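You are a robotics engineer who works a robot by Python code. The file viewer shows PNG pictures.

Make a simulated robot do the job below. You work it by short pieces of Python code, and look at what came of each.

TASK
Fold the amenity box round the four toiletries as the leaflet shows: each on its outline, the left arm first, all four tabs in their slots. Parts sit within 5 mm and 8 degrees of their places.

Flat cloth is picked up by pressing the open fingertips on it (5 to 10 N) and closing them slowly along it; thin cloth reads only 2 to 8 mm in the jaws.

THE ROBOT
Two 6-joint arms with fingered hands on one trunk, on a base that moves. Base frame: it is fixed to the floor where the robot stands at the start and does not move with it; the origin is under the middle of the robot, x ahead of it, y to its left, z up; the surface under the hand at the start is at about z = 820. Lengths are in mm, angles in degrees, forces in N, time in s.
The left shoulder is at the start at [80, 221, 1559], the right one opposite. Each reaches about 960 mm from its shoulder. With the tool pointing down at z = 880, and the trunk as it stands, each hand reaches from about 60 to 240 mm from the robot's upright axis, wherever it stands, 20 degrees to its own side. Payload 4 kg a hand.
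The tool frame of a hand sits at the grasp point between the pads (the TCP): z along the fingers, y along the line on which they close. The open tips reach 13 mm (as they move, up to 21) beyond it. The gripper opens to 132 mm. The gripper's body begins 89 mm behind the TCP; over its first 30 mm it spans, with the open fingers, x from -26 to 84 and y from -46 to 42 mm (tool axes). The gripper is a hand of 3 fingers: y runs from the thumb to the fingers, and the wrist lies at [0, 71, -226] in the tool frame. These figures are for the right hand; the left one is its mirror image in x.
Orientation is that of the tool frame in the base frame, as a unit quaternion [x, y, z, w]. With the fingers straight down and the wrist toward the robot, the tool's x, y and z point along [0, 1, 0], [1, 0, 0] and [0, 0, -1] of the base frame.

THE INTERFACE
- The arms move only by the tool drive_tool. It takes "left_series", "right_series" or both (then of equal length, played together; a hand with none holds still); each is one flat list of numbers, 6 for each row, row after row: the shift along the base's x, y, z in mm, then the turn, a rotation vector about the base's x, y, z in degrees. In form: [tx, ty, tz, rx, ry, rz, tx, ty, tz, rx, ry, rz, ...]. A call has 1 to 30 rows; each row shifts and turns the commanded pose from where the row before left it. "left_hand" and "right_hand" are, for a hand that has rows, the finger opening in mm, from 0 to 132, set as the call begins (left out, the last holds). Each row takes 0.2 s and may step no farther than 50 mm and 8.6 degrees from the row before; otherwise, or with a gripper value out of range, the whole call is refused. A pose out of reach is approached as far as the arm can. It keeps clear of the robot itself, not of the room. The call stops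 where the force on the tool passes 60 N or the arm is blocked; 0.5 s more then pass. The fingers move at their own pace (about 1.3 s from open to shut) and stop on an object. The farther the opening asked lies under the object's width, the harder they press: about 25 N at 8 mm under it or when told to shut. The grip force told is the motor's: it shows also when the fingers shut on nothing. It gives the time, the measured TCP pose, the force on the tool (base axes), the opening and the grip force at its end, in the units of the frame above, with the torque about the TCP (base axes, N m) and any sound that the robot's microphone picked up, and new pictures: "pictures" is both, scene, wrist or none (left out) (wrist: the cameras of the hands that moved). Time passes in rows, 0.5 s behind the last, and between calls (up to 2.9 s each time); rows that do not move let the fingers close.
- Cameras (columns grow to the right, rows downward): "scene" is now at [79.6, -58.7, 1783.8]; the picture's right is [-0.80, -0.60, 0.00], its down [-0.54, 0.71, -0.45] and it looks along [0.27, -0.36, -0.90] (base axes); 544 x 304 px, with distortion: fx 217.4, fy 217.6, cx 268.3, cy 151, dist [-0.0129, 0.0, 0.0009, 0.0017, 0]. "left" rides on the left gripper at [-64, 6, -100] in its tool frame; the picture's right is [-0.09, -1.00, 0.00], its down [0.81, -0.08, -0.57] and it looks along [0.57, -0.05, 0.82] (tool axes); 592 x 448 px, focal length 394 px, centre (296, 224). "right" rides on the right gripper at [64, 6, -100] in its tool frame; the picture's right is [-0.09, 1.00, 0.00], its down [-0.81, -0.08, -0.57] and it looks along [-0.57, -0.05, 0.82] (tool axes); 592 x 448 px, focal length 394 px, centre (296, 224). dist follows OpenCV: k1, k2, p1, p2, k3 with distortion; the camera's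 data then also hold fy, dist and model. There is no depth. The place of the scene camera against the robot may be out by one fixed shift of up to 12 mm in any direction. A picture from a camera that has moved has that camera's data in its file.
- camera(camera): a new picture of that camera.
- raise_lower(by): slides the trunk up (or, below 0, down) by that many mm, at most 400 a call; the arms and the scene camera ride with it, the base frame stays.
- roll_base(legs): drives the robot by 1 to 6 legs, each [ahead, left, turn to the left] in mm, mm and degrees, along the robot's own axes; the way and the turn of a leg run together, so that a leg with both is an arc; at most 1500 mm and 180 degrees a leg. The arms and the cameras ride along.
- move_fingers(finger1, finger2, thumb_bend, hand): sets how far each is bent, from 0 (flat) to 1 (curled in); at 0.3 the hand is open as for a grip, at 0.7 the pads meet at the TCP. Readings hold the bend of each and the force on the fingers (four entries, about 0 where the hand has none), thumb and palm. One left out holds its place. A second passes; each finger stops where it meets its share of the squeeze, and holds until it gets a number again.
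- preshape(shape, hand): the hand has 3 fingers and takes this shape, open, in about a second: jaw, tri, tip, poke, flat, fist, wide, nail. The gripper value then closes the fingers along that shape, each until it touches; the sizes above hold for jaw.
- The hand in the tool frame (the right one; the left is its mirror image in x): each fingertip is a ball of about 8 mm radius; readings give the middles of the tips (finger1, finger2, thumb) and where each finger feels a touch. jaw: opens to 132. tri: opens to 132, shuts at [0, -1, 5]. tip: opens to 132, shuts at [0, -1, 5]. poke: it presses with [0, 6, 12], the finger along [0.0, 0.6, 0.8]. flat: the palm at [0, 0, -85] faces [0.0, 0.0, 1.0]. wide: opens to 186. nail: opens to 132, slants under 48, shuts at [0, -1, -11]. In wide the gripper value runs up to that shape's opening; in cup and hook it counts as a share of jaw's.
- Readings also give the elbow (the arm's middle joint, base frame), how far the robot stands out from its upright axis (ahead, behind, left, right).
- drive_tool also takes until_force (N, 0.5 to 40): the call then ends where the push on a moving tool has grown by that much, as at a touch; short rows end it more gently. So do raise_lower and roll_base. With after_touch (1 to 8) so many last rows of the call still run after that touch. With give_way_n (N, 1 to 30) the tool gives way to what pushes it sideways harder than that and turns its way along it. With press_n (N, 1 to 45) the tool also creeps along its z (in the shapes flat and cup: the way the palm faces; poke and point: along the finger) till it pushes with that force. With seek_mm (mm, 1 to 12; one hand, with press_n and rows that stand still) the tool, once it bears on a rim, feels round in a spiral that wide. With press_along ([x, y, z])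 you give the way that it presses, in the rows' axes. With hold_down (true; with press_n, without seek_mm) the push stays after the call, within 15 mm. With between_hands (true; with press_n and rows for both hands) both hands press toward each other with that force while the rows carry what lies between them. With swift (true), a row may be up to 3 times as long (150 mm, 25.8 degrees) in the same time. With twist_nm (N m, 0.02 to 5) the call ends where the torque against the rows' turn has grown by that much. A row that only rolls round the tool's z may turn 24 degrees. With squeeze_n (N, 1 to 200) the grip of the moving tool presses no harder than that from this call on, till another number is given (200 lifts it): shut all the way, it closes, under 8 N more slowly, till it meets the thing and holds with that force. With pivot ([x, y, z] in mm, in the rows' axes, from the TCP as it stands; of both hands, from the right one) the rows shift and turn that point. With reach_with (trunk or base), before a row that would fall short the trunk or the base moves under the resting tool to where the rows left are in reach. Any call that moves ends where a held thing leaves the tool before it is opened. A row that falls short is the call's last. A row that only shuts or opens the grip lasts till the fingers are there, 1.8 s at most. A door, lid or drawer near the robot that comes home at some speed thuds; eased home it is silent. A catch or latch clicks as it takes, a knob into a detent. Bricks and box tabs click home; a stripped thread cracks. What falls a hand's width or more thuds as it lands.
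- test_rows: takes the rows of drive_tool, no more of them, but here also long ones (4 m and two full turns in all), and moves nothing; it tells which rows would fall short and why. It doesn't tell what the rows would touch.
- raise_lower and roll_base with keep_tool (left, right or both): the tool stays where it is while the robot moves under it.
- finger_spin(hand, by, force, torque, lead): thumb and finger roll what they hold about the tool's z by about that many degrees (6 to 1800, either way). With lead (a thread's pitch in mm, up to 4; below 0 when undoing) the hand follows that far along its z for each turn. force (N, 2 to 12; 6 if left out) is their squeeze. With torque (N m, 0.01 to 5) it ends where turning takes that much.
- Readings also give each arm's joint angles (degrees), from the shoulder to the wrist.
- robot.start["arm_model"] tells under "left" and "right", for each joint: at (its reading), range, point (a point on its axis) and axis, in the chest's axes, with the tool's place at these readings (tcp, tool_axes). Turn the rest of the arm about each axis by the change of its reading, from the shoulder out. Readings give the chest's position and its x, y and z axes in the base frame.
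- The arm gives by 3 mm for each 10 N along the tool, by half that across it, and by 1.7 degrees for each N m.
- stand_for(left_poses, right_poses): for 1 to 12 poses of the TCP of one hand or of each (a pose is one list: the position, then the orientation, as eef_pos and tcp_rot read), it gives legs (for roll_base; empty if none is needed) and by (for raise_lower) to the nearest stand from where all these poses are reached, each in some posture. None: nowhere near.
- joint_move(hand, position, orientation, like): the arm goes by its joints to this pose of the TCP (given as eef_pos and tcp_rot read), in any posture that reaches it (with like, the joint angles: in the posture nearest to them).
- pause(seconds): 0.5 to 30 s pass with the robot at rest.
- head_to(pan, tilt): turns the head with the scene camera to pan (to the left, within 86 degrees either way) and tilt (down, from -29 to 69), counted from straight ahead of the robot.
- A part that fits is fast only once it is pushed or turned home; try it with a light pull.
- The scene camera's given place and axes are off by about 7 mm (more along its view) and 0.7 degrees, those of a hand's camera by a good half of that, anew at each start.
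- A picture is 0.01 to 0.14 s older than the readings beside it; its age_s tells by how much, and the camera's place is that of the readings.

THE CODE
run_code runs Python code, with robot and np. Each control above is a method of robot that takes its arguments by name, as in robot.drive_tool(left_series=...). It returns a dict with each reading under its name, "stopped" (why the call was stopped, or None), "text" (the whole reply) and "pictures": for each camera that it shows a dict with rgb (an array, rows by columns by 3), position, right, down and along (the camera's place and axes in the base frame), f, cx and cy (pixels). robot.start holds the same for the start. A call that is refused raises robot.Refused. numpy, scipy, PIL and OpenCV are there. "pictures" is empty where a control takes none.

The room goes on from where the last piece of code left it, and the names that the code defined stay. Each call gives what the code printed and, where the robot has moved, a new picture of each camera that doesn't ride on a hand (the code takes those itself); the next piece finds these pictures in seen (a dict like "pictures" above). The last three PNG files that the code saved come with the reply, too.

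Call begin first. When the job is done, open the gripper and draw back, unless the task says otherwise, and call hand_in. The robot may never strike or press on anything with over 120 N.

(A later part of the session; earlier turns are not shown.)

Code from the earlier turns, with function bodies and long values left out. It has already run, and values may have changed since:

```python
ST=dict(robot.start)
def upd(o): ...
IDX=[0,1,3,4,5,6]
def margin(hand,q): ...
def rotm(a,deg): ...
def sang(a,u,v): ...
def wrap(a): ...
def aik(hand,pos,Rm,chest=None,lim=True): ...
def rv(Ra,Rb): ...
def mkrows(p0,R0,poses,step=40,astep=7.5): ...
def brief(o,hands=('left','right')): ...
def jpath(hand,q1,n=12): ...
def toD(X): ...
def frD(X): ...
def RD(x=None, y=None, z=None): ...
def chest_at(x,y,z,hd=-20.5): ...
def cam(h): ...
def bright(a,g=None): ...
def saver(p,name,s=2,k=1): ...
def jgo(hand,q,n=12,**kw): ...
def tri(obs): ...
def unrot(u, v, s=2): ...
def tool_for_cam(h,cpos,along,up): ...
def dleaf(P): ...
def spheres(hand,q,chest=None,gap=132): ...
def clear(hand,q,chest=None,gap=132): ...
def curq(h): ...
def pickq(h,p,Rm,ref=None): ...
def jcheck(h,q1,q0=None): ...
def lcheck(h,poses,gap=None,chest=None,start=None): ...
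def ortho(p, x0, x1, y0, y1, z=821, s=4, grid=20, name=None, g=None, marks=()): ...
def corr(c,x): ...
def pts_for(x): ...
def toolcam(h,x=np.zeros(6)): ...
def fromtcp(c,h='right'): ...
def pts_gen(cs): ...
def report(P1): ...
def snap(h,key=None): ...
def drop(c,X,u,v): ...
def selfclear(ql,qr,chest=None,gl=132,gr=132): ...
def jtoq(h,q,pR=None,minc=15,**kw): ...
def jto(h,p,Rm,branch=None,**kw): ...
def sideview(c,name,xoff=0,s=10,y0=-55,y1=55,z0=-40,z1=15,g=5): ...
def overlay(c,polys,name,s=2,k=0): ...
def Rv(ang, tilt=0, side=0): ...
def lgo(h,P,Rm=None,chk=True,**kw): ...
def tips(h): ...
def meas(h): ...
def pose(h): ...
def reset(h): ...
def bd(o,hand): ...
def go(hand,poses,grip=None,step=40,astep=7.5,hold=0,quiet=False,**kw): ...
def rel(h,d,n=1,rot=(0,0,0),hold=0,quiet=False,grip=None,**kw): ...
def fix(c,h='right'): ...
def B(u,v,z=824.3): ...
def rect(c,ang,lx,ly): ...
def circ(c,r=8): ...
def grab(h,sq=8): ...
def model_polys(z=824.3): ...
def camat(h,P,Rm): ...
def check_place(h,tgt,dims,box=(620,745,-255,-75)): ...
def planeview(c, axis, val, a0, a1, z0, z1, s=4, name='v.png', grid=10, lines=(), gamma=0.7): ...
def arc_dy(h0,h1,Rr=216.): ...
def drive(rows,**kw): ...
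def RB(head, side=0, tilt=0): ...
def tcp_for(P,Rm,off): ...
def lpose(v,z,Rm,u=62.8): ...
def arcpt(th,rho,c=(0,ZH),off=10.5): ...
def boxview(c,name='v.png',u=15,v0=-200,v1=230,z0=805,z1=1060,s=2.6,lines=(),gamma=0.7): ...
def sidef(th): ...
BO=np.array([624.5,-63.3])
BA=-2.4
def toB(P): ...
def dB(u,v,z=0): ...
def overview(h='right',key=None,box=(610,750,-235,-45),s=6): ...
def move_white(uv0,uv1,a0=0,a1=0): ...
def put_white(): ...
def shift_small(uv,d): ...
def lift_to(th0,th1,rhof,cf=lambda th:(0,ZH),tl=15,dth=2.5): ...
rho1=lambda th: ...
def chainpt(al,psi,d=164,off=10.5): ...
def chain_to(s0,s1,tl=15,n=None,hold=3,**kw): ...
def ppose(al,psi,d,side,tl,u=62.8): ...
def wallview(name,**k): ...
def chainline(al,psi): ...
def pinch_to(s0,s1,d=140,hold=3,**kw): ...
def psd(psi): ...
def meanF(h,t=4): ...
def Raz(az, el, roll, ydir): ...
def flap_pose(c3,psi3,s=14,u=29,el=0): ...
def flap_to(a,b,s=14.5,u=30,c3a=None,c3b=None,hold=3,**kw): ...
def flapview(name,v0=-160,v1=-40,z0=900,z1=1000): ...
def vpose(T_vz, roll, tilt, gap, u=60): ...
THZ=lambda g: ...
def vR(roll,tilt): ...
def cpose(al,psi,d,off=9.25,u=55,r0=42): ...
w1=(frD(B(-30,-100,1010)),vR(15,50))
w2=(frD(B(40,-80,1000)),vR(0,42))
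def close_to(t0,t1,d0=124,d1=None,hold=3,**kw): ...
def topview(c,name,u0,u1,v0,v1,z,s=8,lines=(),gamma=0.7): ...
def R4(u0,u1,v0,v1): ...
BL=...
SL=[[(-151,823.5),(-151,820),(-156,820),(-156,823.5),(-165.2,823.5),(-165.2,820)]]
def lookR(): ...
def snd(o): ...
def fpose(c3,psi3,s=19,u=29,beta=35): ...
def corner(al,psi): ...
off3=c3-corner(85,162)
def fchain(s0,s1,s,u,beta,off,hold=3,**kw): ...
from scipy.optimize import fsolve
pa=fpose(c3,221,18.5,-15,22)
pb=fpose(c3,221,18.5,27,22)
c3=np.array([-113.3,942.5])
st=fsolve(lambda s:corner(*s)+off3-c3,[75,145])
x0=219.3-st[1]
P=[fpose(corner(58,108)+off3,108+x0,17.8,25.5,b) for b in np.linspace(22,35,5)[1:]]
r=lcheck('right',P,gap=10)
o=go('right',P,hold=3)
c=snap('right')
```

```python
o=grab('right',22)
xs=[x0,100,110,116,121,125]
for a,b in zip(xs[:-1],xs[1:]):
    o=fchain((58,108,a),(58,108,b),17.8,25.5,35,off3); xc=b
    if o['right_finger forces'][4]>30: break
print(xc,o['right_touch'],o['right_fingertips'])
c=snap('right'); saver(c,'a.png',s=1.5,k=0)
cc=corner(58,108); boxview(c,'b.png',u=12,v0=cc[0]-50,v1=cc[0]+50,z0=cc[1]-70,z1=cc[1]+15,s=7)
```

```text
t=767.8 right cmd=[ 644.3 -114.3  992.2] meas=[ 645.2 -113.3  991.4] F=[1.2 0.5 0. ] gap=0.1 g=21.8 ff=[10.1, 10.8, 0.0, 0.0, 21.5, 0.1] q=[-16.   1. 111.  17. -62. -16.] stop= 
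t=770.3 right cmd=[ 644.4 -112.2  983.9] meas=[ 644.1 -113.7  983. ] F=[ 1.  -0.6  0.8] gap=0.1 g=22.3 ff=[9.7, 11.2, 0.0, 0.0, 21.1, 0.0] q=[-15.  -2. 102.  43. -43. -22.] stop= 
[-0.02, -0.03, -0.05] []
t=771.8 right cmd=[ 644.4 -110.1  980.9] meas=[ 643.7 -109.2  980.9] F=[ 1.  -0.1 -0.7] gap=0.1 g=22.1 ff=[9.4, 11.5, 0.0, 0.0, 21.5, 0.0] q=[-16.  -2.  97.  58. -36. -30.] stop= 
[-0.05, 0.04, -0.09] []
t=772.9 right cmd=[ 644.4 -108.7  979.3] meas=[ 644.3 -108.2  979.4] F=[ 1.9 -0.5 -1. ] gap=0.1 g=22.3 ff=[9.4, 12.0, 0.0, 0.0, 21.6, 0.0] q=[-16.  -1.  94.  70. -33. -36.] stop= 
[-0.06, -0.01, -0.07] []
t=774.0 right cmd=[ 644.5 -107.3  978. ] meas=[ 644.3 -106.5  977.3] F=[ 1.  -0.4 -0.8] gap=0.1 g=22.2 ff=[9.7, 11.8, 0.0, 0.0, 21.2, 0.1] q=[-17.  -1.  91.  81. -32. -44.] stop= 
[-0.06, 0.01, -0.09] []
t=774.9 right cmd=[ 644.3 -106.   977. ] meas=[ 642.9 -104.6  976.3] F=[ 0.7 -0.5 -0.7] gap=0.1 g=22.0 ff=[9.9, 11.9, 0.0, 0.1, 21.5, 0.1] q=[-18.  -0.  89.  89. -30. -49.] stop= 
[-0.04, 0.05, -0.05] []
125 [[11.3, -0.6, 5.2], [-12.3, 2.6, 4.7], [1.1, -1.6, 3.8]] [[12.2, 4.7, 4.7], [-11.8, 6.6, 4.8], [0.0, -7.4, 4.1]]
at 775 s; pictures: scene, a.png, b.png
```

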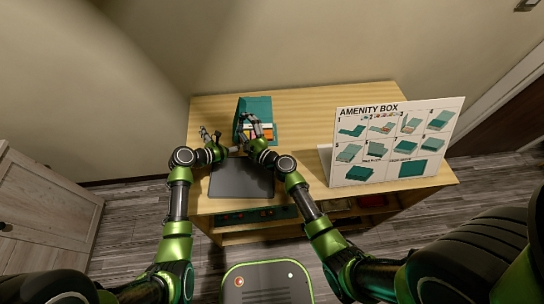

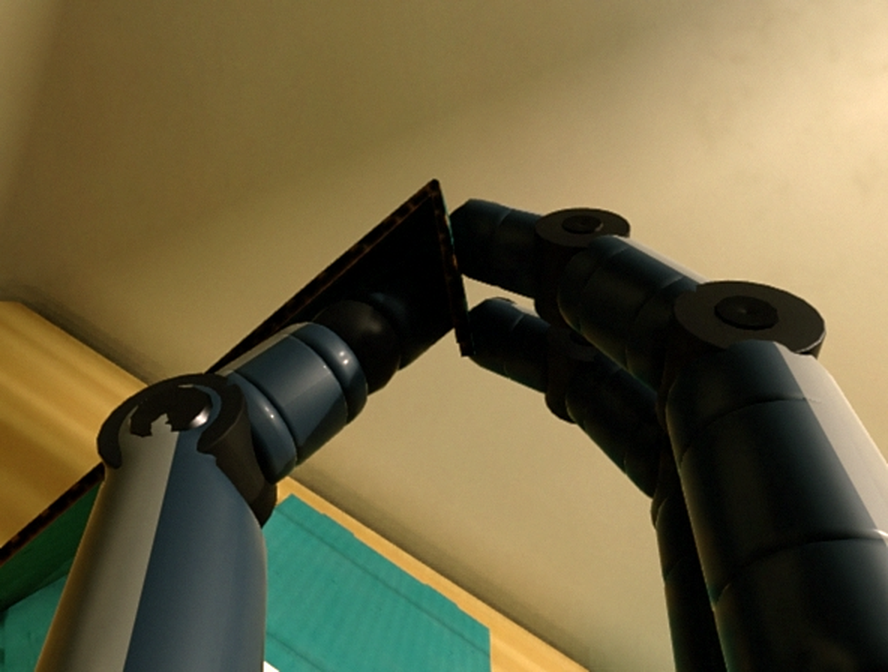

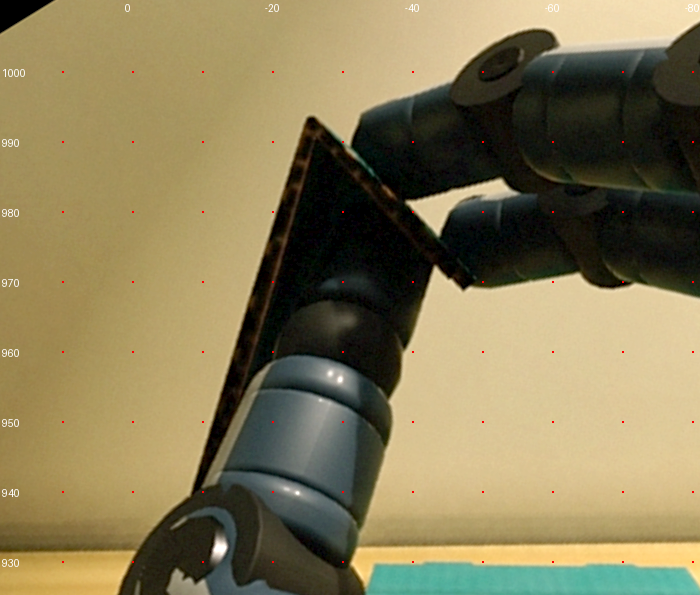

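```python
o=fchain((58,108,125),(58,108,128),17.8,25.5,35,off3)
o=fchain((58,108,128),(58,108,90),17.8,25.5,35,off3)
o=grab('right',4)
P=[fpose(corner(58,108)+off3,108+90,17.8,25.5,b) for b in np.linspace(35,10,8)[1:]]
r=lcheck('right',P,gap=10); print(r); assert r['margin']>0 and r['clear'].min()>15
o=go('right',P,hold=1)
o=fchain((58,108,90),(74,143.5,90),17.8,25.5,10,off3)
o=rel('right',(0,0,0),1,hold=4,grip=16)
o=rel('right',dB(-42,0,0),4,hold=4)
c=snap('right'); saver(c,'a.png',s=1.5,k=0)
boxview(c,'b.png',u=12,v0=-170,v1=-60,z0=880,z1=970,s=7)
```

```text
t=775.8 right cmd=[ 644.3 -105.1  976.3] meas=[ 643.6 -104.3  975.7] F=[ 1.9 -0.9  0.2] gap=0.1 g=22.0 ff=[9.3, 12.6, 0.0, 0.0, 25.0, 0.0] q=[-18.   0.  87.  96. -30. -54.] stop= 
[-0.11, -0.01, -0.03] []
t=779.5 right cmd=[ 644.  -113.4  986.8] meas=[ 644.2 -115.2  985.9] F=[-1.4  0.  -0.3] gap=0.1 g=22.3 ff=[11.1, 11.5, 0.1, 0.0, 23.2, 0.1] q=[-15.  -1. 106.  31. -50. -18.] stop= 
[-0.02, -0.02, -0.05] []
t=780.9 right cmd=[ 644.  -113.4  986.8] meas=[ 643.9 -115.3  986. ] F=[-3.1 -0.  -1. ] gap=0.1 g=4.2 ff=[2.7, 3.0, 0.0, 0.0, 5.8, 0.0] q=[-15.  -1. 106.  31. -50. -18.] stop= 
{'clear': array([ 90.8, 318.9,  98.8]), 'margin': np.float64(38.5), 'dq': np.float64(7.6), 'qend': array([-29.,   1., 108.,  -9., -55.,  32.])}
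t=782.9 right cmd=[ 643.7 -111.3  987.5] meas=[ 644.7 -110.9  985.8] F=[ 0.7 -1.  -0.6] gap=0.1 g=4.2 ff=[1.8, 2.3, 0.1, 0.0, 3.9, 0.1] q=[-30.   0. 109.  -9. -55.  32.] stop= 
t=786.7 right cmd=[ 640.6 -188.3  927.1] meas=[ 641.2 -187.8  926.9] F=[-1.6 -0.2 -0.6] gap=0.1 g=3.8 ff=[2.1, 2.3, 0.1, 0.1, 4.3, 0.0] q=[-15.  -7.  99.  49. -27.   4.] stop= 
[-0.02, 0.0, 0.02] []
t=788.7 right cmd=[ 640.6 -188.3  927.1] meas=[ 641.9 -187.8  927.3] F=[-0.8  0.8  0.8] gap=14.6 g=0.1 ff=[0.0, 0.0, 0.0, 0.0, 0.0, 0.0] q=[-15.  -7.  99.  48. -27.   5.] stop= 
t=790.4 right cmd=[ 598.8 -186.7  927.2] meas=[ 599.8 -187.5  927.9] F=[-0.6 -0.8  0.4] gap=14.6 g=0.0 ff=[0.0, 0.0, 0.1, 0.0, 0.1, 0.1] q=[-18. -13. 105.  46. -25.   8.] stop=
at 790 s; pictures: scene, a.png, b.png
```

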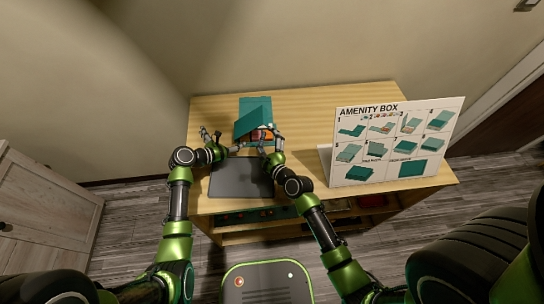

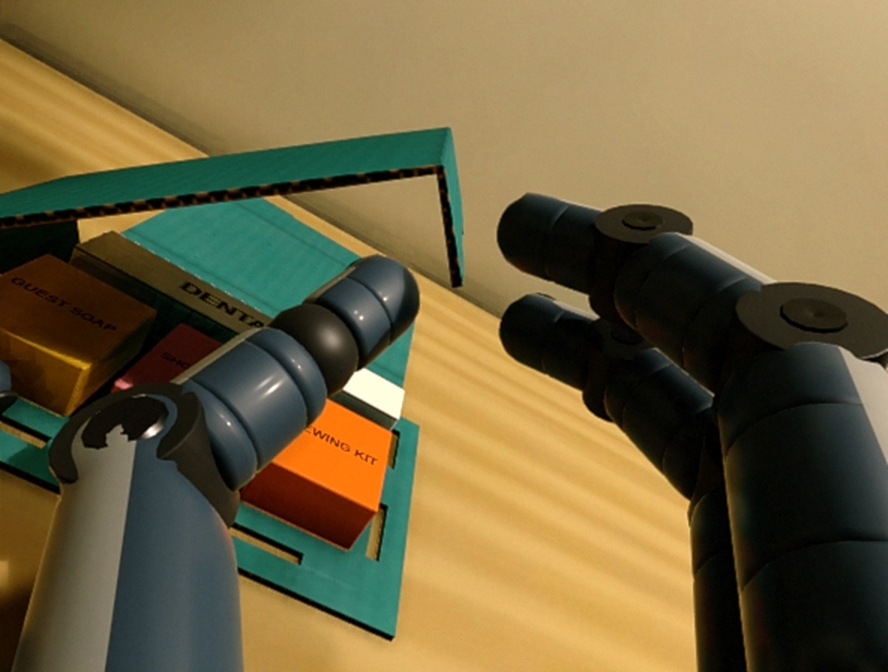

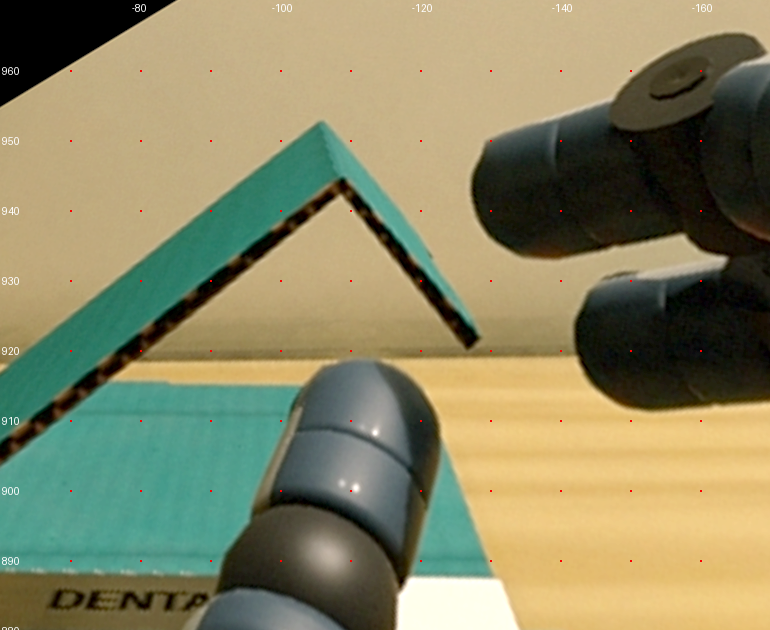

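```python
o=rel('right',dB(-25,5,70),3,grip=36,hold=1)
p,Rm=cpose(68,142,122,40)
r=lcheck('right',[w1,w2,(p,Rm)]); print(r); assert r['margin']>0 and r['clear'].min()>15
o=go('right',[w1,w2,(p,Rm)],hold=1)
o=go('right',[cpose(68,142,121)],step=8,hold=0)
P=[cpose(68+22*t,142+38*t,121) for t in np.linspace(0,0.9,15)[1:]]
o=go('right',P,hold=4)
c=snap('right'); saver(c,'a.png',s=1.5,k=2)
boxview(c,'b.png',u=12,v0=-180,v1=-125,z0=815,z1=875,s=12,lines=SL,gamma=0.5)
topview(c,'c.png',-5,120,-190,-120,823.5,s=6,lines=BL,gamma=0.5); print(toB(toD(c['position'])))
```

```text
t=791.6 right cmd=[ 573.9 -180.6  997.8] meas=[ 573.1 -180.4 1000.9] F=[ 0.1  1.1 -1. ] gap=34.1 g=0.0 ff=[0.0, 0.0, 0.0, 0.1, 0.0, 0.0] q=[-21. -17. 120.  27. -33.  28.] stop= 
{'clear': array([119.3, 268.5, 114.1]), 'margin': np.float64(8.8), 'dq': np.float64(4.9), 'qend': array([ -30.,   26.,   91.,  -52., -102.,  -60.])}
t=796.7 right cmd=[ 682.  -152.7  968.4] meas=[ 682.2 -155.   968.7] F=[ 0.  -0.4  0.6] gap=34.1 g=0.0 ff=[0.0, 0.0, 0.0, 0.0, 0.0, 0.0] q=[ -30.   25.   94.  -52. -103.  -61.] stop= 
t=798.0 right cmd=[ 681.1 -170.6  943.9] meas=[ 680.4 -171.   946.6] F=[-0.2 -0.2  0.4] gap=34.1 g=0.1 ff=[0.0, 0.0, 0.0, 0.1, 0.1, 0.0] q=[ -28.   23.   93.  -51. -100.  -60.] stop= 
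t=801.7 right cmd=[ 679.6 -212.2  864.6] meas=[ 680.5 -211.7  865.1] F=[0.2 0.2 0.1] gap=34.2 g=0.1 ff=[0.2, 0.0, 0.0, 0.0, 0.1, 0.0] q=[-12.  11.  97. -15. -80. -51.] stop= 
[ -51.9 -167.8  894.8]
at 802 s; pictures: scene, a.png, b.png, c.png
```

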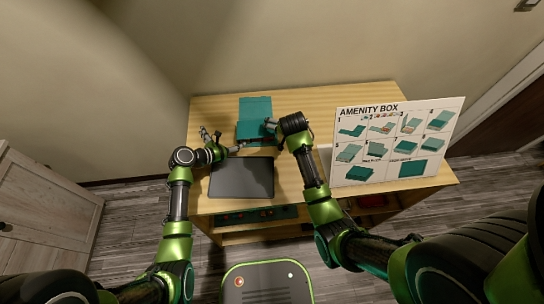

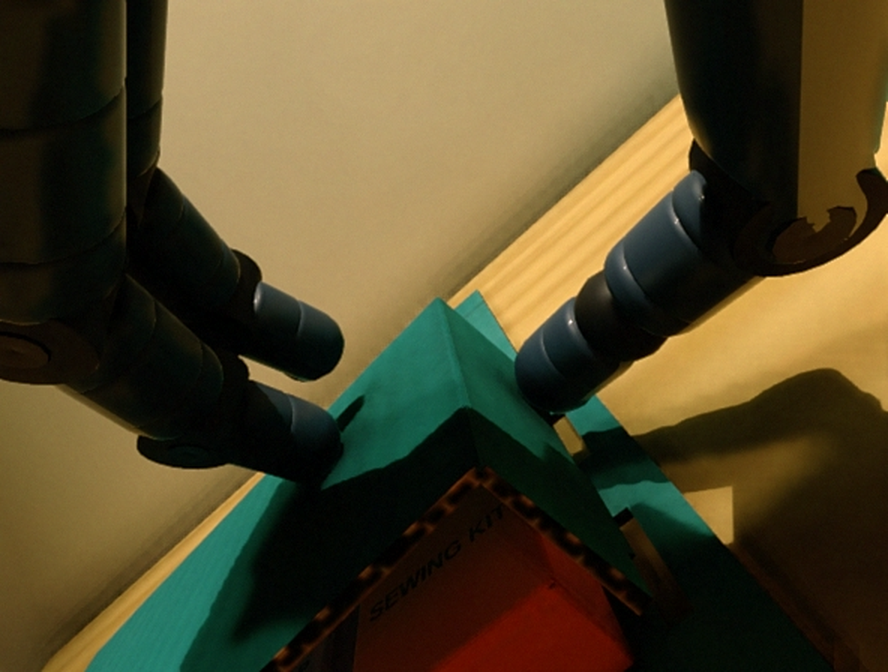

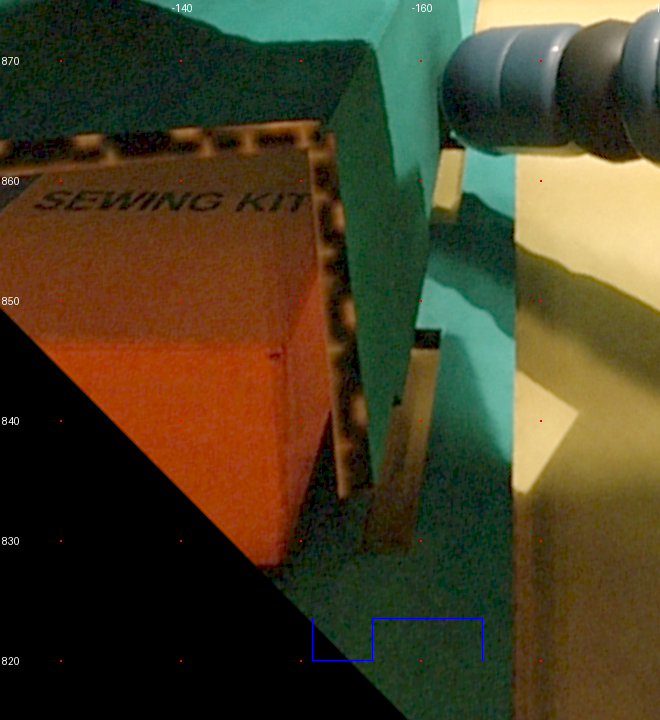

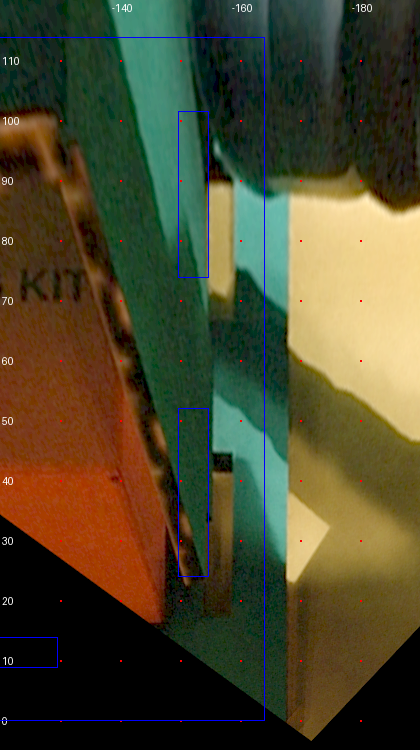

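```python
BO=BO+dB(-2,-3.5)[:2]; print(BO)
SL=[[(-149.7,823.5),(-149.7,820),(-154.7,820),(-154.7,823.5),(-164,823.5),(-164,820)]]
def lookR(u=12):
    c=snap('right'); boxview(c,'b.png',u=u,v0=-178,v1=-123,z0=815,z1=870,s=13,lines=SL,gamma=0.5); return c
o=rel('right',dB(0,-4,-7),5,hold=3,until_force=3); print(snd(o))
c=lookR(); print(toB(toD(c['position'])))
```

```text
[622.4 -66.7]
t=803.5 right cmd=[ 679.5 -216.2  857.6] meas=[ 679.5 -215.9  857.5] F=[ 0.4 -0.5 -0.8] gap=34.2 g=0.1 ff=[0.1, 0.0, 0.1, 0.0, 0.1, 0.0] q=[-11.  11.  96. -15. -79. -51.] stop= 
[]
[ -49.2 -168.5  887.6]
at 804 s; pictures: scene, b.png
```

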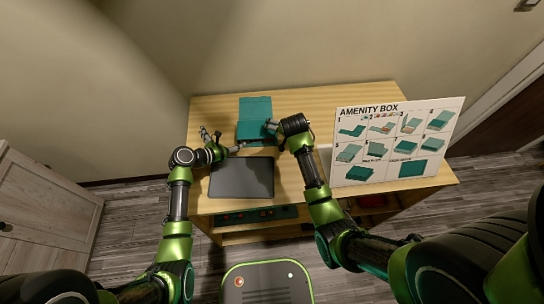

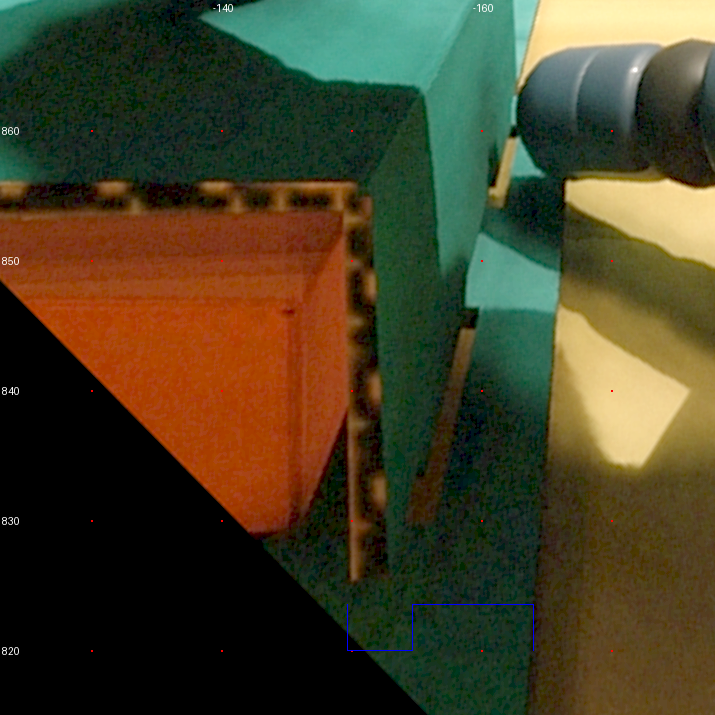

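```python
o=rel('right',dB(0,-2,-6),6,hold=3,until_force=5); print(snd(o))
c=lookR(); print(toB(toD(c['position'])))
```

```text
t=806.0 right cmd=[ 679.4 -217.5  853.7] meas=[ 679.5 -217.7  853.8] F=[-1.3  0.9  3.5] gap=35.1 g=0.1 ff=[3.8, 0.0, 0.1, 0.0, 0.1, 0.0] q=[-11.  10.  95. -14. -78. -51.] stop=stopped in row 9 (right hand): the force on the tool changed by as much as  ['heard: click, click']
['heard: click, click', "stopped in row 9 (right hand): the force on the tool changed by as much as was asked; the commanded pose now lies on the row's line, as far along as the tool got"]
[ -49.1 -169.9  883.2]
at 806 s; pictures: scene, b.png
```

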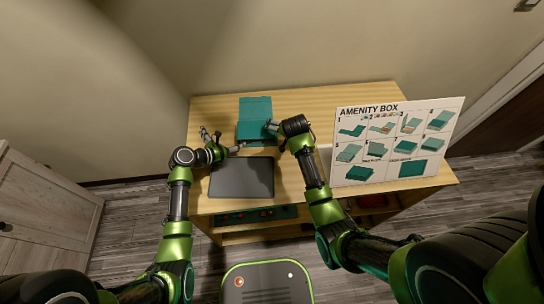

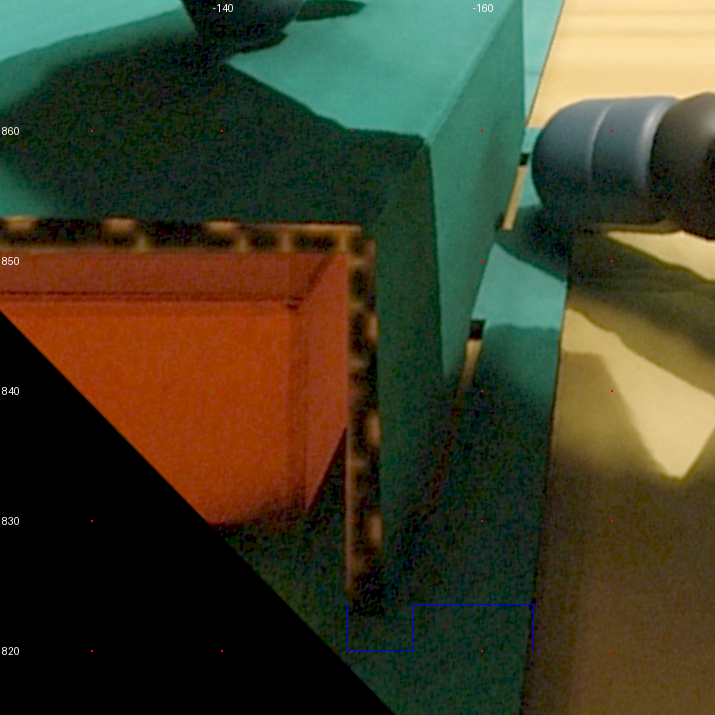

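```python
o=rel('right',dB(0,-1,14),4,hold=3); print(snd(o))
o=rel('right',dB(-60,0,30),3,hold=4); print(snd(o))
c=snap('right'); saver(c,'a.png',s=1.5,k=2)
boxview(c,'b.png',u=14,v0=-190,v1=-60,z0=810,z1=880,s=7,lines=SL,gamma=0.6)
```

```text
t=807.5 right cmd=[ 678.7 -218.8  867.6] meas=[ 677.5 -219.4  867.5] F=[-0.8  0.7  0.2] gap=34.9 g=0.1 ff=[0.1, 0.0, 0.0, 0.1, 0.0, 0.0] q=[-11.  11.  97. -14. -80. -52.] stop= 
[]
t=809.0 right cmd=[ 618.4 -216.3  898. ] meas=[ 617.1 -216.6  899. ] F=[0.1 0.4 0.5] gap=34.9 g=0.0 ff=[0.0, 0.0, 0.0, 0.1, 0.0, 0.0] q=[-13.   3. 112. -15. -88. -52.] stop= 
[]
at 809 s; pictures: scene, a.png, b.png
```

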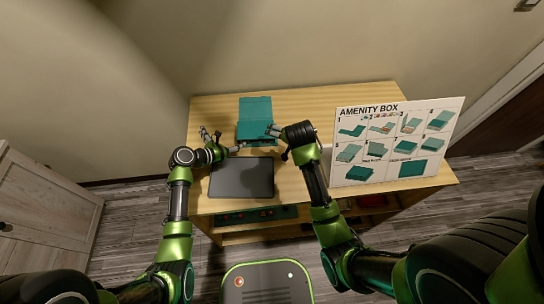

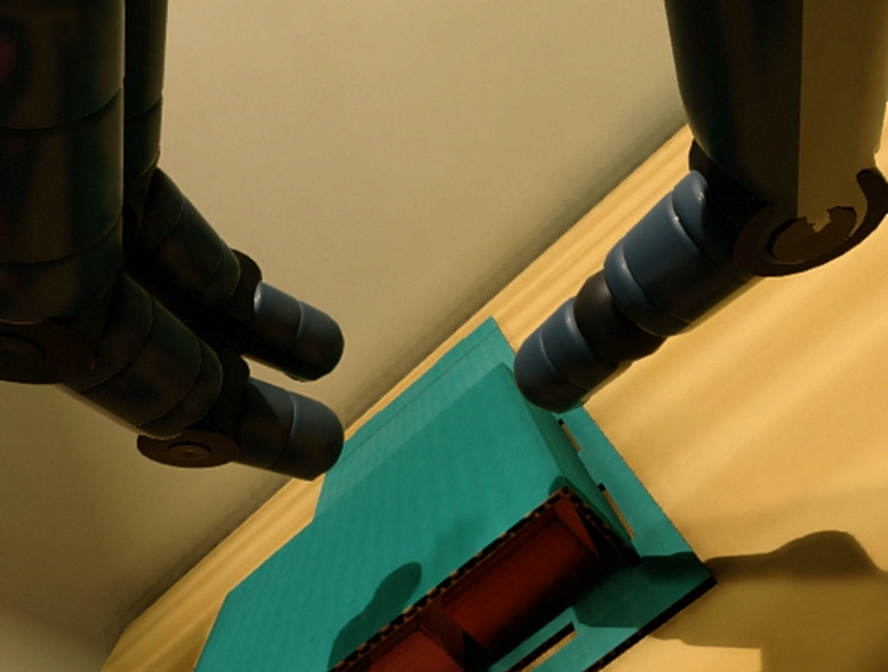

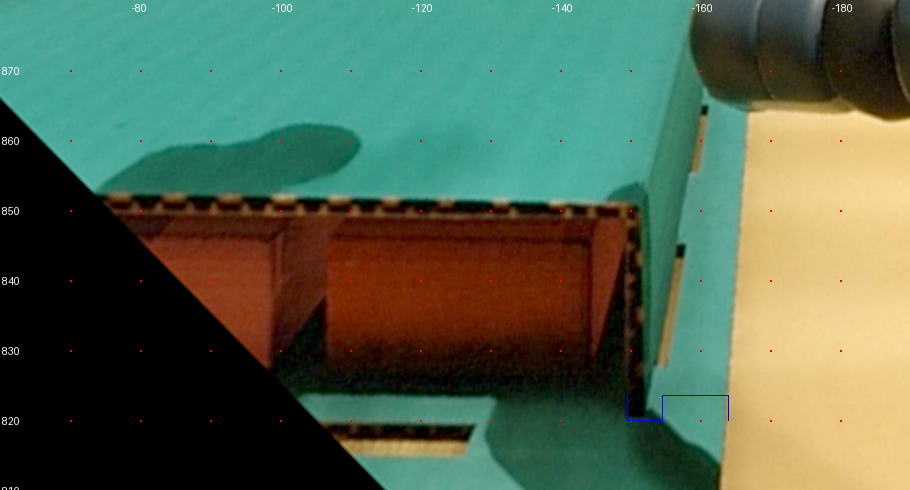

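```python
reset('left')
o=rel('left',dB(0,0,8),4,hold=1)
o=rel('left',dB(-40,30,25),3,hold=1)
o=rel('left',dB(-30,60,60),3,hold=1)
o=rel('right',dB(-50,10,50),2,grip=132,hold=0)
p,Rm=tool_for_cam('right',B(-190,-82,905),dB(1,0,-0.28),(0,1,-0.6))
print(toB(toD(p)),lcheck('right',[(p,Rm)],gap=132))
for q in aik('right',p,Rm): print(np.round(q[IDX]),clear('right',q),margin('right',q),selfclear(curq('left'),q,gl=180))
```

```text
t=810.2 left cmd=[654.1 -24.7 849. ] meas=[654.1 -25.  846.3] F=[0.2 0.4 0.8] gap=166.3 g=0.1 ff=[0.0, 0.0, 0.0, 0.0, 0.5, 0.1] q=[  1.   2.  94.  56. -71.  29.] stop= 
t=811.4 left cmd=[614.9   6.9 873.1] meas=[614.1   6.9 871.5] F=[ 0.  -0.4 -0.7] gap=168.7 g=0.0 ff=[0.0, 0.1, 0.0, 0.0, 0.0, 0.0] q=[  6.  -3. 105.  57. -78.  30.] stop= 
t=812.7 left cmd=[587.5  68.  933.2] meas=[587.6  67.6 933.2] F=[0.3 0.9 0. ] gap=168.7 g=0.0 ff=[0.1, 0.0, 0.1, 0.1, 0.0, 0.1] q=[ 16.  -4. 116.  60. -92.  34.] stop= 
t=813.8 right cmd=[ 568.6 -204.7  947.9] meas=[ 567.7 -206.5  947.5] F=[ 0.3 -0.1 -0.1] gap=129.9 g=0.0 ff=[0.1, 0.0, 0.0, 0.1, 0.0, 0.1] q=[-16.  -0. 125. -17. -98. -52.] stop= 
[-76.3 -80.2 870.3] {'clear': array([ 77.8, 384.8,  -2.4]), 'margin': np.float64(18.5), 'dq': np.float64(4.1), 'qend': array([-25.,  -6., 116., -11., -86., -23.])}
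[-25.  -6. 116. -11. -86. -23.] [125.6 398.3  -2.4] 29.07707388508223 75.00864920954167
at 814 s; pictures: scene
```

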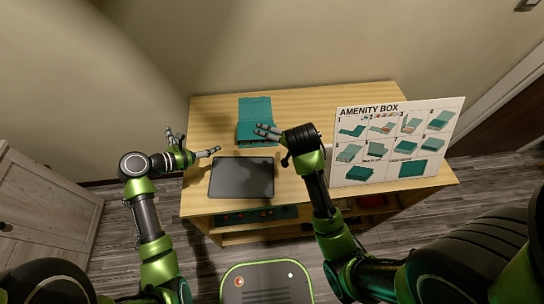

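```python
p,Rm=tool_for_cam('right',B(-170,-82,905),dB(1,0,-0.25),(0,0.1,-1))
r=lcheck('right',[(p,Rm)],gap=132); print(toB(toD(p)),r)
q=[q for q in aik('right',p,Rm) if q[5]<0][0]; sc=selfclear(curq('left'),q,gl=180); print(sc)
assert r['margin']>0 and r['clear'].min()>25 and sc>20
o=go('right',[(p,Rm)],hold=4)
c=snap('right','front1'); saver(c,'a.png',s=1.5,k=2)
boxview(c,'b.png',u=22.5,v0=-175,v1=12,z0=808,z1=870,s=6,gamma=0.5,lines=[[(v+19.75,823.5),(v+19.75,843),(v-19.75,843),(v-19.75,823.5)] for v in(-28.1,-76,-123.9)])
topview(c,'c.png',-10,60,-175,12,823.5,s=6,lines=BL,gamma=0.5)
```

```text
[-55.5 -83.1 873.2] {'clear': array([ 79.8, 383.2,  63.9]), 'margin': np.float64(13.9), 'dq': np.float64(4.2), 'qend': array([ -39.,    7.,  102.,  -54., -101.,  -50.])}
34.73920754035905
t=815.6 right cmd=[ 563.6 -147.3  873.3] meas=[ 564.4 -146.7  873.8] F=[ 0.5 -0.4  0.2] gap=131.4 g=0.0 ff=[0.0, 0.0, 0.0, 0.0, 0.1, 0.0] q=[ -40.    6.  103.  -55. -102.  -50.] stop=
at 816 s; pictures: scene, a.png, b.png, c.png
```

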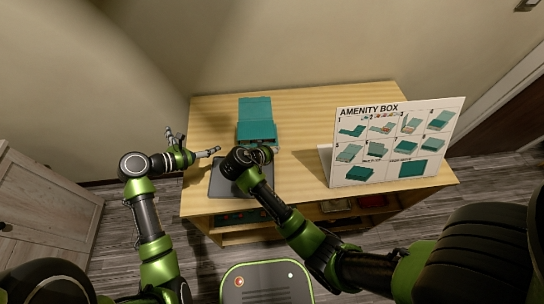

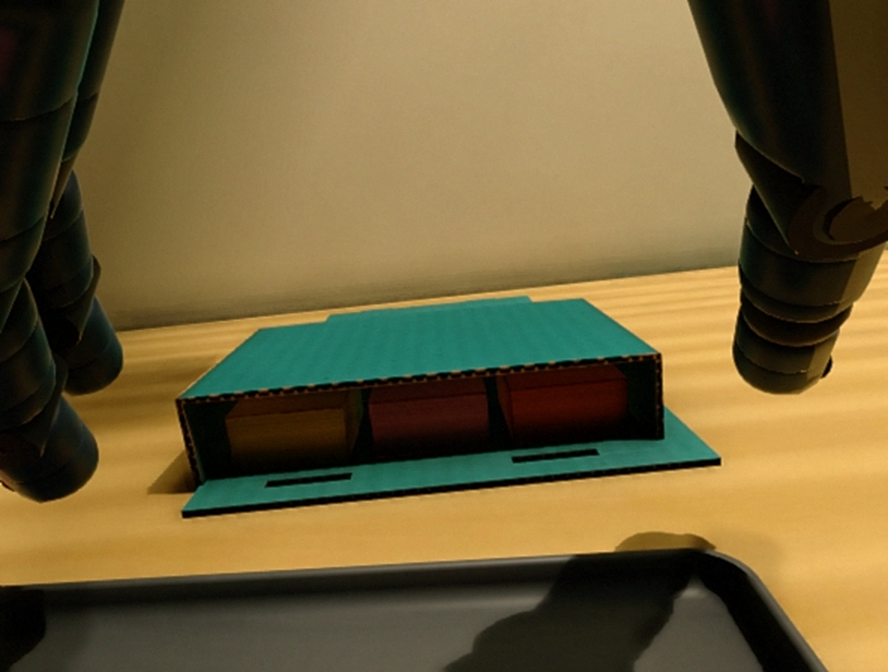

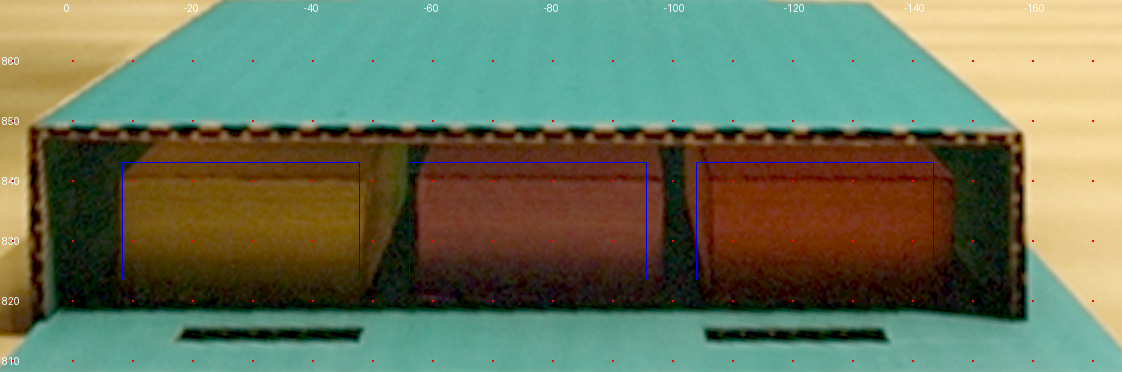

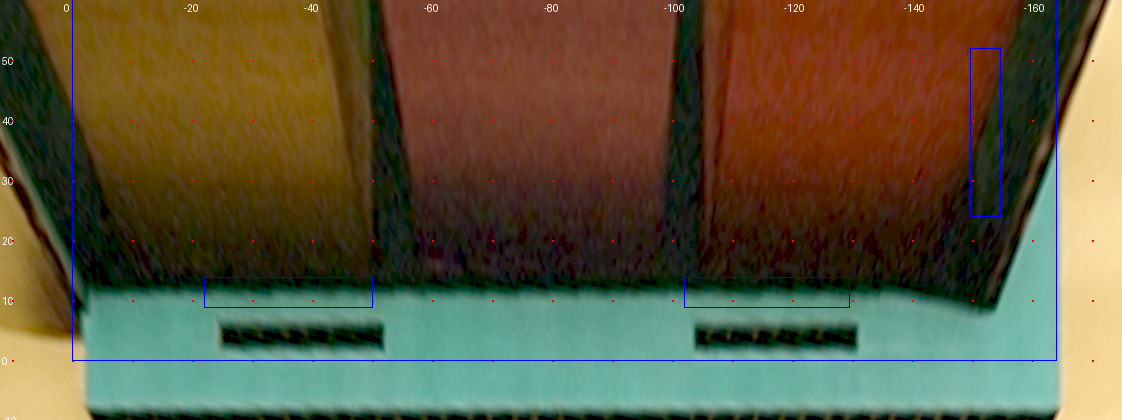

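```python
o=rel('right',dB(-20,-40,50),2)
p,Rm=tool_for_cam('right',(420,-270,975),(1,0.6,-0.45),(0,0.5,-1))
r=lcheck('right',[(p,Rm)],gap=132); print(toD(p),r)
assert r['margin']>0 and r['clear'].min()>20
o=go('right',[(p,Rm)],hold=1)
# left wide-grip plan
def gpose(cen,ang,z): 
    return frD((cen[0],cen[1],z)),Rv(90+ang)
C0=B(63,-76)[:2]; print(C0)
for cen,ang in[(C0,BA),((690,-120),30),((690,-90),60),((690,-55),90)]:
    for z in(842,930):
        p,Rm=gpose(cen,ang,z)
        print(ang,z,[(np.round(q[IDX]),np.round(clear('left',q,None,186)),round(margin('left',q)),round(selfclear(q,curq('right'),gl=186))) for q in aik('left',p,Rm)])
print(curq('left')[IDX])
```

```text
t=816.6 right cmd=[ 541.7 -186.3  923.4] meas=[ 540.3 -185.3  923.7] F=[ 0.9 -0.1 -0.2] gap=131.4 g=0.1 ff=[0.1, 0.0, 0.1, 0.0, 0.1, 0.1] q=[ -37.    2.  117.  -56. -105.  -59.] stop= 
[ 514.  -213.6  929.2] {'clear': array([ 59.1, 411. , 100. ]), 'margin': np.float64(12.1), 'dq': np.float64(4.9), 'qend': array([-13.,  -3., 128., -15., -95., -89.])}
t=818.2 right cmd=[ 513.7 -213.5  929.2] meas=[ 511.8 -213.2  929.3] F=[0.  0.5 0.9] gap=131.4 g=0.1 ff=[0.0, 0.0, 0.0, 0.0, 0.1, 0.0] q=[-14.  -3. 129. -15. -95. -89.] stop= 
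[ 682.1 -145.3]
-2.4 842 [(array([ -16.,   41.,   53., -141.,   84.,  -77.]), array([136., 172.,  41.]), 23, 101), (array([-16.,  41.,  53.,  39., -84., 103.]), array([136., 172.,  41.]), 31, 101)]
-2.4 930 [(array([ -16.,   42.,   65., -141.,   95.,  -69.]), array([141., 172., 129.]), 20, 122), (array([-16.,  42.,  65.,  39., -95., 111.]), array([141., 172., 129.]), 20, 122)]
30 842 [(array([ -15.,   34.,   65., -151.,   71.,  -47.]), array([204., 175.,  41.]), 13, 99), (array([-15.,  34.,  65.,  29., -71., 133.]), array([204., 175.,  41.]), 39, 99)]
30 930 [(array([ -15.,   37.,   75., -153.,   82.,  -41.]), array([210., 175., 129.]), 11, 122), (array([-15.,  37.,  75.,  27., -82., 139.]), array([210., 175., 129.]), 33, 122)]
60 842 [(array([-16.,  29.,  73.,  10., -64., 164.]), array([254., 156.,  41.]), 8, 94)]
60 930 [(array([-16.,  33.,  83.,  10., -76., 166.]), array([257., 156., 129.]), 6, 118)]
90 842 [(array([ -16.,   28.,   75.,  -11.,  -65., -163.]), array([262., 140.,  41.]), 9, 92)]
90 930 [(array([ -16.,   31.,   85.,  -10.,  -77., -166.]), array([269., 140., 129.]), 6, 117)]
[ 16.2  -3.8 115.5  59.4 -91.7  34. ]
at 818 s; pictures: scene
```

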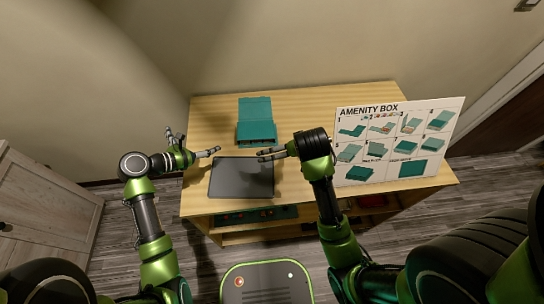

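```python
for h in('left','right'):
  for h0 in(90,270):
    print(h,h0)
    for cen,ang in[(C0,BA),((690,-120),30),((690,-90),60),((690,-55),90)]:
        p,Rm=frD((*cen,842)),Rv(h0+ang)
        print('  ',ang,[(np.round(q[IDX]),np.round(clear(h,q,None,186)),round(margin(h,q))) for q in aik(h,p,Rm,None,False) if q[5]<0 and abs(q[0])<60][:1])
```

```text
left 90
   -2.4 [(array([-16.,  41.,  53.,  39., -84., 103.]), array([136., 172.,  41.]), 31)]
   30 [(array([-15.,  34.,  65.,  29., -71., 133.]), array([204., 175.,  41.]), 39)]
   60 [(array([-16.,  29.,  73.,  10., -64., 164.]), array([254., 156.,  41.]), 8)]
   90 [(array([ -16.,   28.,   75.,  -11.,  -65., -163.]), array([262., 140.,  41.]), 9)]
left 270
   -2.4 [(array([-28.,  59.,  19., -36., -96., -63.]), array([126., 212.,  41.]), 17)]
   30 []
   60 []
   90 []
right 90
   -2.4 [(array([ -25.,   51.,   33.,  -36., -103.,  -65.]), array([136., 202.,  41.]), 12)]
   30 [(array([-27.,  45.,  46., -40., -89., -93.]), array([180., 195.,  41.]), 26)]
   60 [(array([ -28.,   40.,   55.,  -35.,  -74., -118.]), array([184., 156.,  41.]), 41)]
   90 [(array([ -29.,   38.,   58.,  -21.,  -62., -147.]), array([185., 140.,  41.]), 25)]
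right 270
   -2.4 [(array([-12.,  38.,  59.,  39., -85., 106.]), array([ 75., 173.,  41.]), 30)]
   30 [(array([-15.,  52.,  31.,  39., -95.,  74.]), array([ 97., 165.,  41.]), 20)]
   60 []
   90 []
at 818 s; pictures: none, as the robot has not moved
```

```python
o=robot.preshape(shape='jaw',hand='left'); upd(o)
p,Rm=tool_for_cam('left',(430,170,1010),(1,-1.0,-0.62),(0.5,-0.5,1))
for q in aik('left',p,Rm): print(np.round(q[IDX]),clear('left',q),margin('left',q))
print(toD(p),lcheck('left',[(p,Rm)],gap=132))
p2,Rm2=tool_for_cam('left',(430,170,1010),(1,-1.0,-0.62),(-1,-1,0))
for q in aik('left',p2,Rm2): print(np.round(q[IDX]),clear('left',q),margin('left',q))
print(toD(p2),lcheck('left',[(p2,Rm2)],gap=132))
p3,Rm3=tool_for_cam('left',(430,170,1010),(1,-1.0,-0.62),(1,1,0))
for q in aik('left',p3,Rm3): print(np.round(q[IDX]),clear('left',q),margin('left',q))
print(toD(p3),lcheck('left',[(p3,Rm3)],gap=132))
```

```text
[507.3  90.2 966.1] {'clear': array([375.9, 341.2,  48. ]), 'margin': np.float64(-3.2), 'dq': np.float64(4.5), 'qend': array([  33.,   -1.,   92.,   96., -118.,   -8.])}
[503.7  90.  960.5] {'clear': array([375.5, 336.2,  64.1]), 'margin': np.float64(-12.1), 'dq': np.float64(4.6), 'qend': array([  25.,   12.,  104.,   35., -127.,  -83.])}
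[  16.  -28.  122.  -64.   39. -128.] [433.4 438.5  66.5] 25.148223156379302
[ 16. -28. 122. 116. -39.  52.] [433.4 438.5  66.4] 25.148223156379302
[511.   95.3 963.7] {'clear': array([370.8, 341.8,  66.5]), 'margin': np.float64(25.0), 'dq': np.float64(3.5), 'qend': array([ 16., -28., 122., 116., -39.,  52.])}
at 819 s; pictures: scene
```

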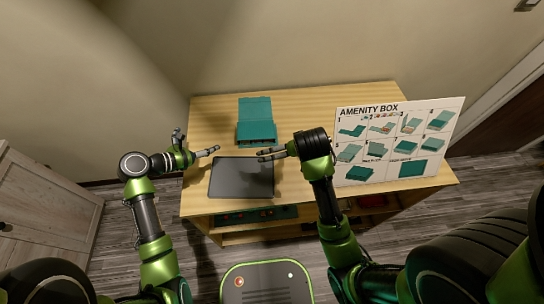

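```python
o=go('left',[(p3,Rm3)],hold=1)
o=rel('right',(0,0,25),1)
o=robot.preshape(shape='wide',hand='right'); upd(o); print(ST['right_fingertips'],ST['right_finger_gap'])
wa=(frD((600,-170,940)),Rv(90+BA,30,8)); wb=(frD((*C0,895)),Rv(90+BA,8,0))
r=lcheck('right',[wa,wb],gap=186); print(r)
q=[q for q in aik('right',*wb) if q[5]<0][0]; sc=selfclear(curq('left'),q,gl=132,gr=186); print(sc)
assert r['margin']>0 and r['clear'].min()>20 and sc>20
o=go('right',[wa,wb],hold=3)
c=snap('left'); saver(c,'l.png',s=1.5,k=1)
c=snap('right'); saver(c,'a.png',s=1.5,k=2)
print([toB(t) for t in tips('right')])
```

```text
!! tracking error left [18.6 -8.2 -8.3] [ 17.2  -8.7 -10.3]
t=821.8 left cmd=[529.6  87.1 955.4] meas=[529.6  87.1 955.4] F=[ 0.7 -0.2  0. ] gap=131.8 g=0.0 ff=[0.0, 0.0, 0.0, 0.0, 0.0, 0.0] q=[ 20. -23. 120.  99. -56.  53.] stop= 
t=822.7 right cmd=[ 513.6 -213.3  954.3] meas=[ 512.9 -212.3  954.9] F=[-0.5  0.5  0.2] gap=131.4 g=0.0 ff=[0.0, 0.0, 0.0, 0.0, 0.0, 0.0] q=[ -14.   -1.  131.  -16. -100.  -90.] stop= 
[[11.6, 101.5, -11.6], [-11.7, 102.0, -12.4], [-0.3, -102.8, -13.7]] 186.0
{'clear': array([ 41.7, 233.6,  94.1]), 'margin': np.float64(3.2), 'dq': np.float64(9.6), 'qend': array([ -26.,   43.,   58.,  -41., -110.,  -70.])}
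131.01637125824564
t=826.5 right cmd=[ 681.9 -145.2  895.2] meas=[ 680.7 -144.9  896.5] F=[-0.1 -0.4  0.1] gap=186.0 g=0.1 ff=[0.0, 0.1, 0.0, 0.0, 0.0, 0.0] q=[ -26.   41.   61.  -41. -112.  -71.] stop= 
[array([ 48.7,  25.7, 906.7]), array([ 72.9,  27.1, 909.9]), array([  61.5, -179.3,  909.3])]
at 827 s; pictures: scene, l.png, a.png
```

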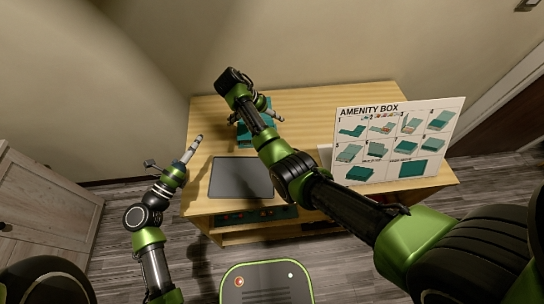

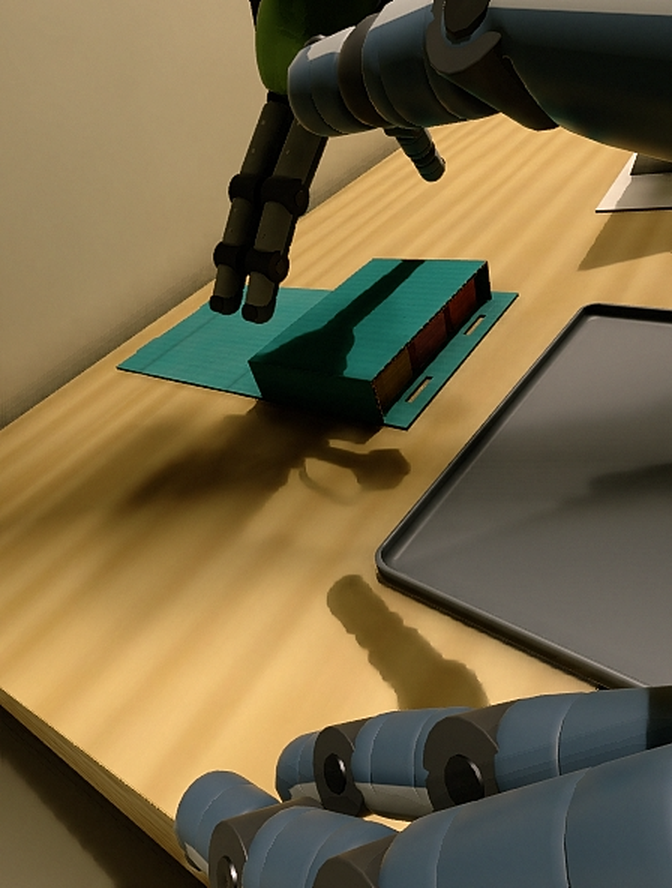

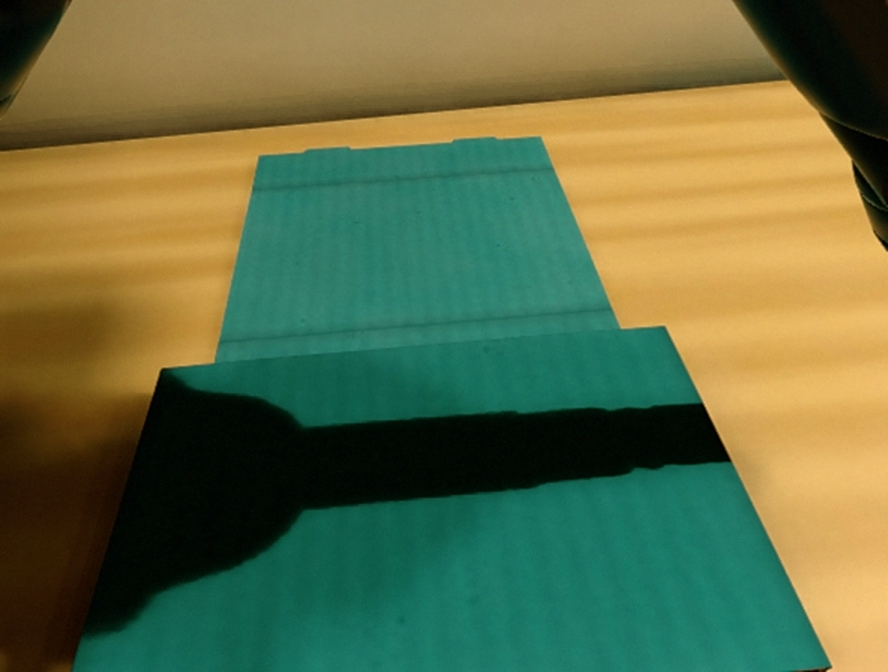

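```python
pg=(frD((*C0,845)),Rv(90+BA))
r=lcheck('right',[pg],gap=186); print(r); assert r['margin']>0
o=go('right',[pg],step=12,hold=1)
o=rel('right',(0,0,0),1,hold=3,grip=168)
print(ST['right_fingertips'],[toB(t) for t in tips('right')])
c=snap('left'); saver(c,'l.png',s=1.5,k=1)
c=snap('right'); saver(c,'a.png',s=1.5,k=2)
```

```text
{'clear': array([135.3, 202.1,  44. ]), 'margin': np.float64(5.4), 'dq': np.float64(7.7), 'qend': array([ -24.,   51.,   36.,  -36., -104.,  -66.])}
t=829.4 right cmd=[ 682.1 -145.   845.3] meas=[ 681.8 -143.1  846.8] F=[ 0.4  0.8 -1. ] gap=186.0 g=0.1 ff=[0.0, 0.0, 0.0, 0.0, 0.1, 0.0] q=[ -25.   49.   39.  -36. -106.  -67.] stop= 
t=831.5 right cmd=[ 682.1 -145.   845.3] meas=[ 681.7 -143.2  846.7] F=[-0.2 -0.5 -0.7] gap=165.5 g=0.1 ff=[0.0, 0.0, 0.1, 0.1, 0.0, 0.0] q=[ -25.   49.   39.  -36. -106.  -67.] stop= 
[[12.4, 91.9, -6.6], [-11.6, 91.5, -7.3], [0.1, -93.2, -7.1]] [array([ 50.6,  16.2, 851.9]), array([ 74.6,  15.8, 852.6]), array([  62.8, -168.9,  852.3])]
at 831 s; pictures: scene, l.png, a.png
```

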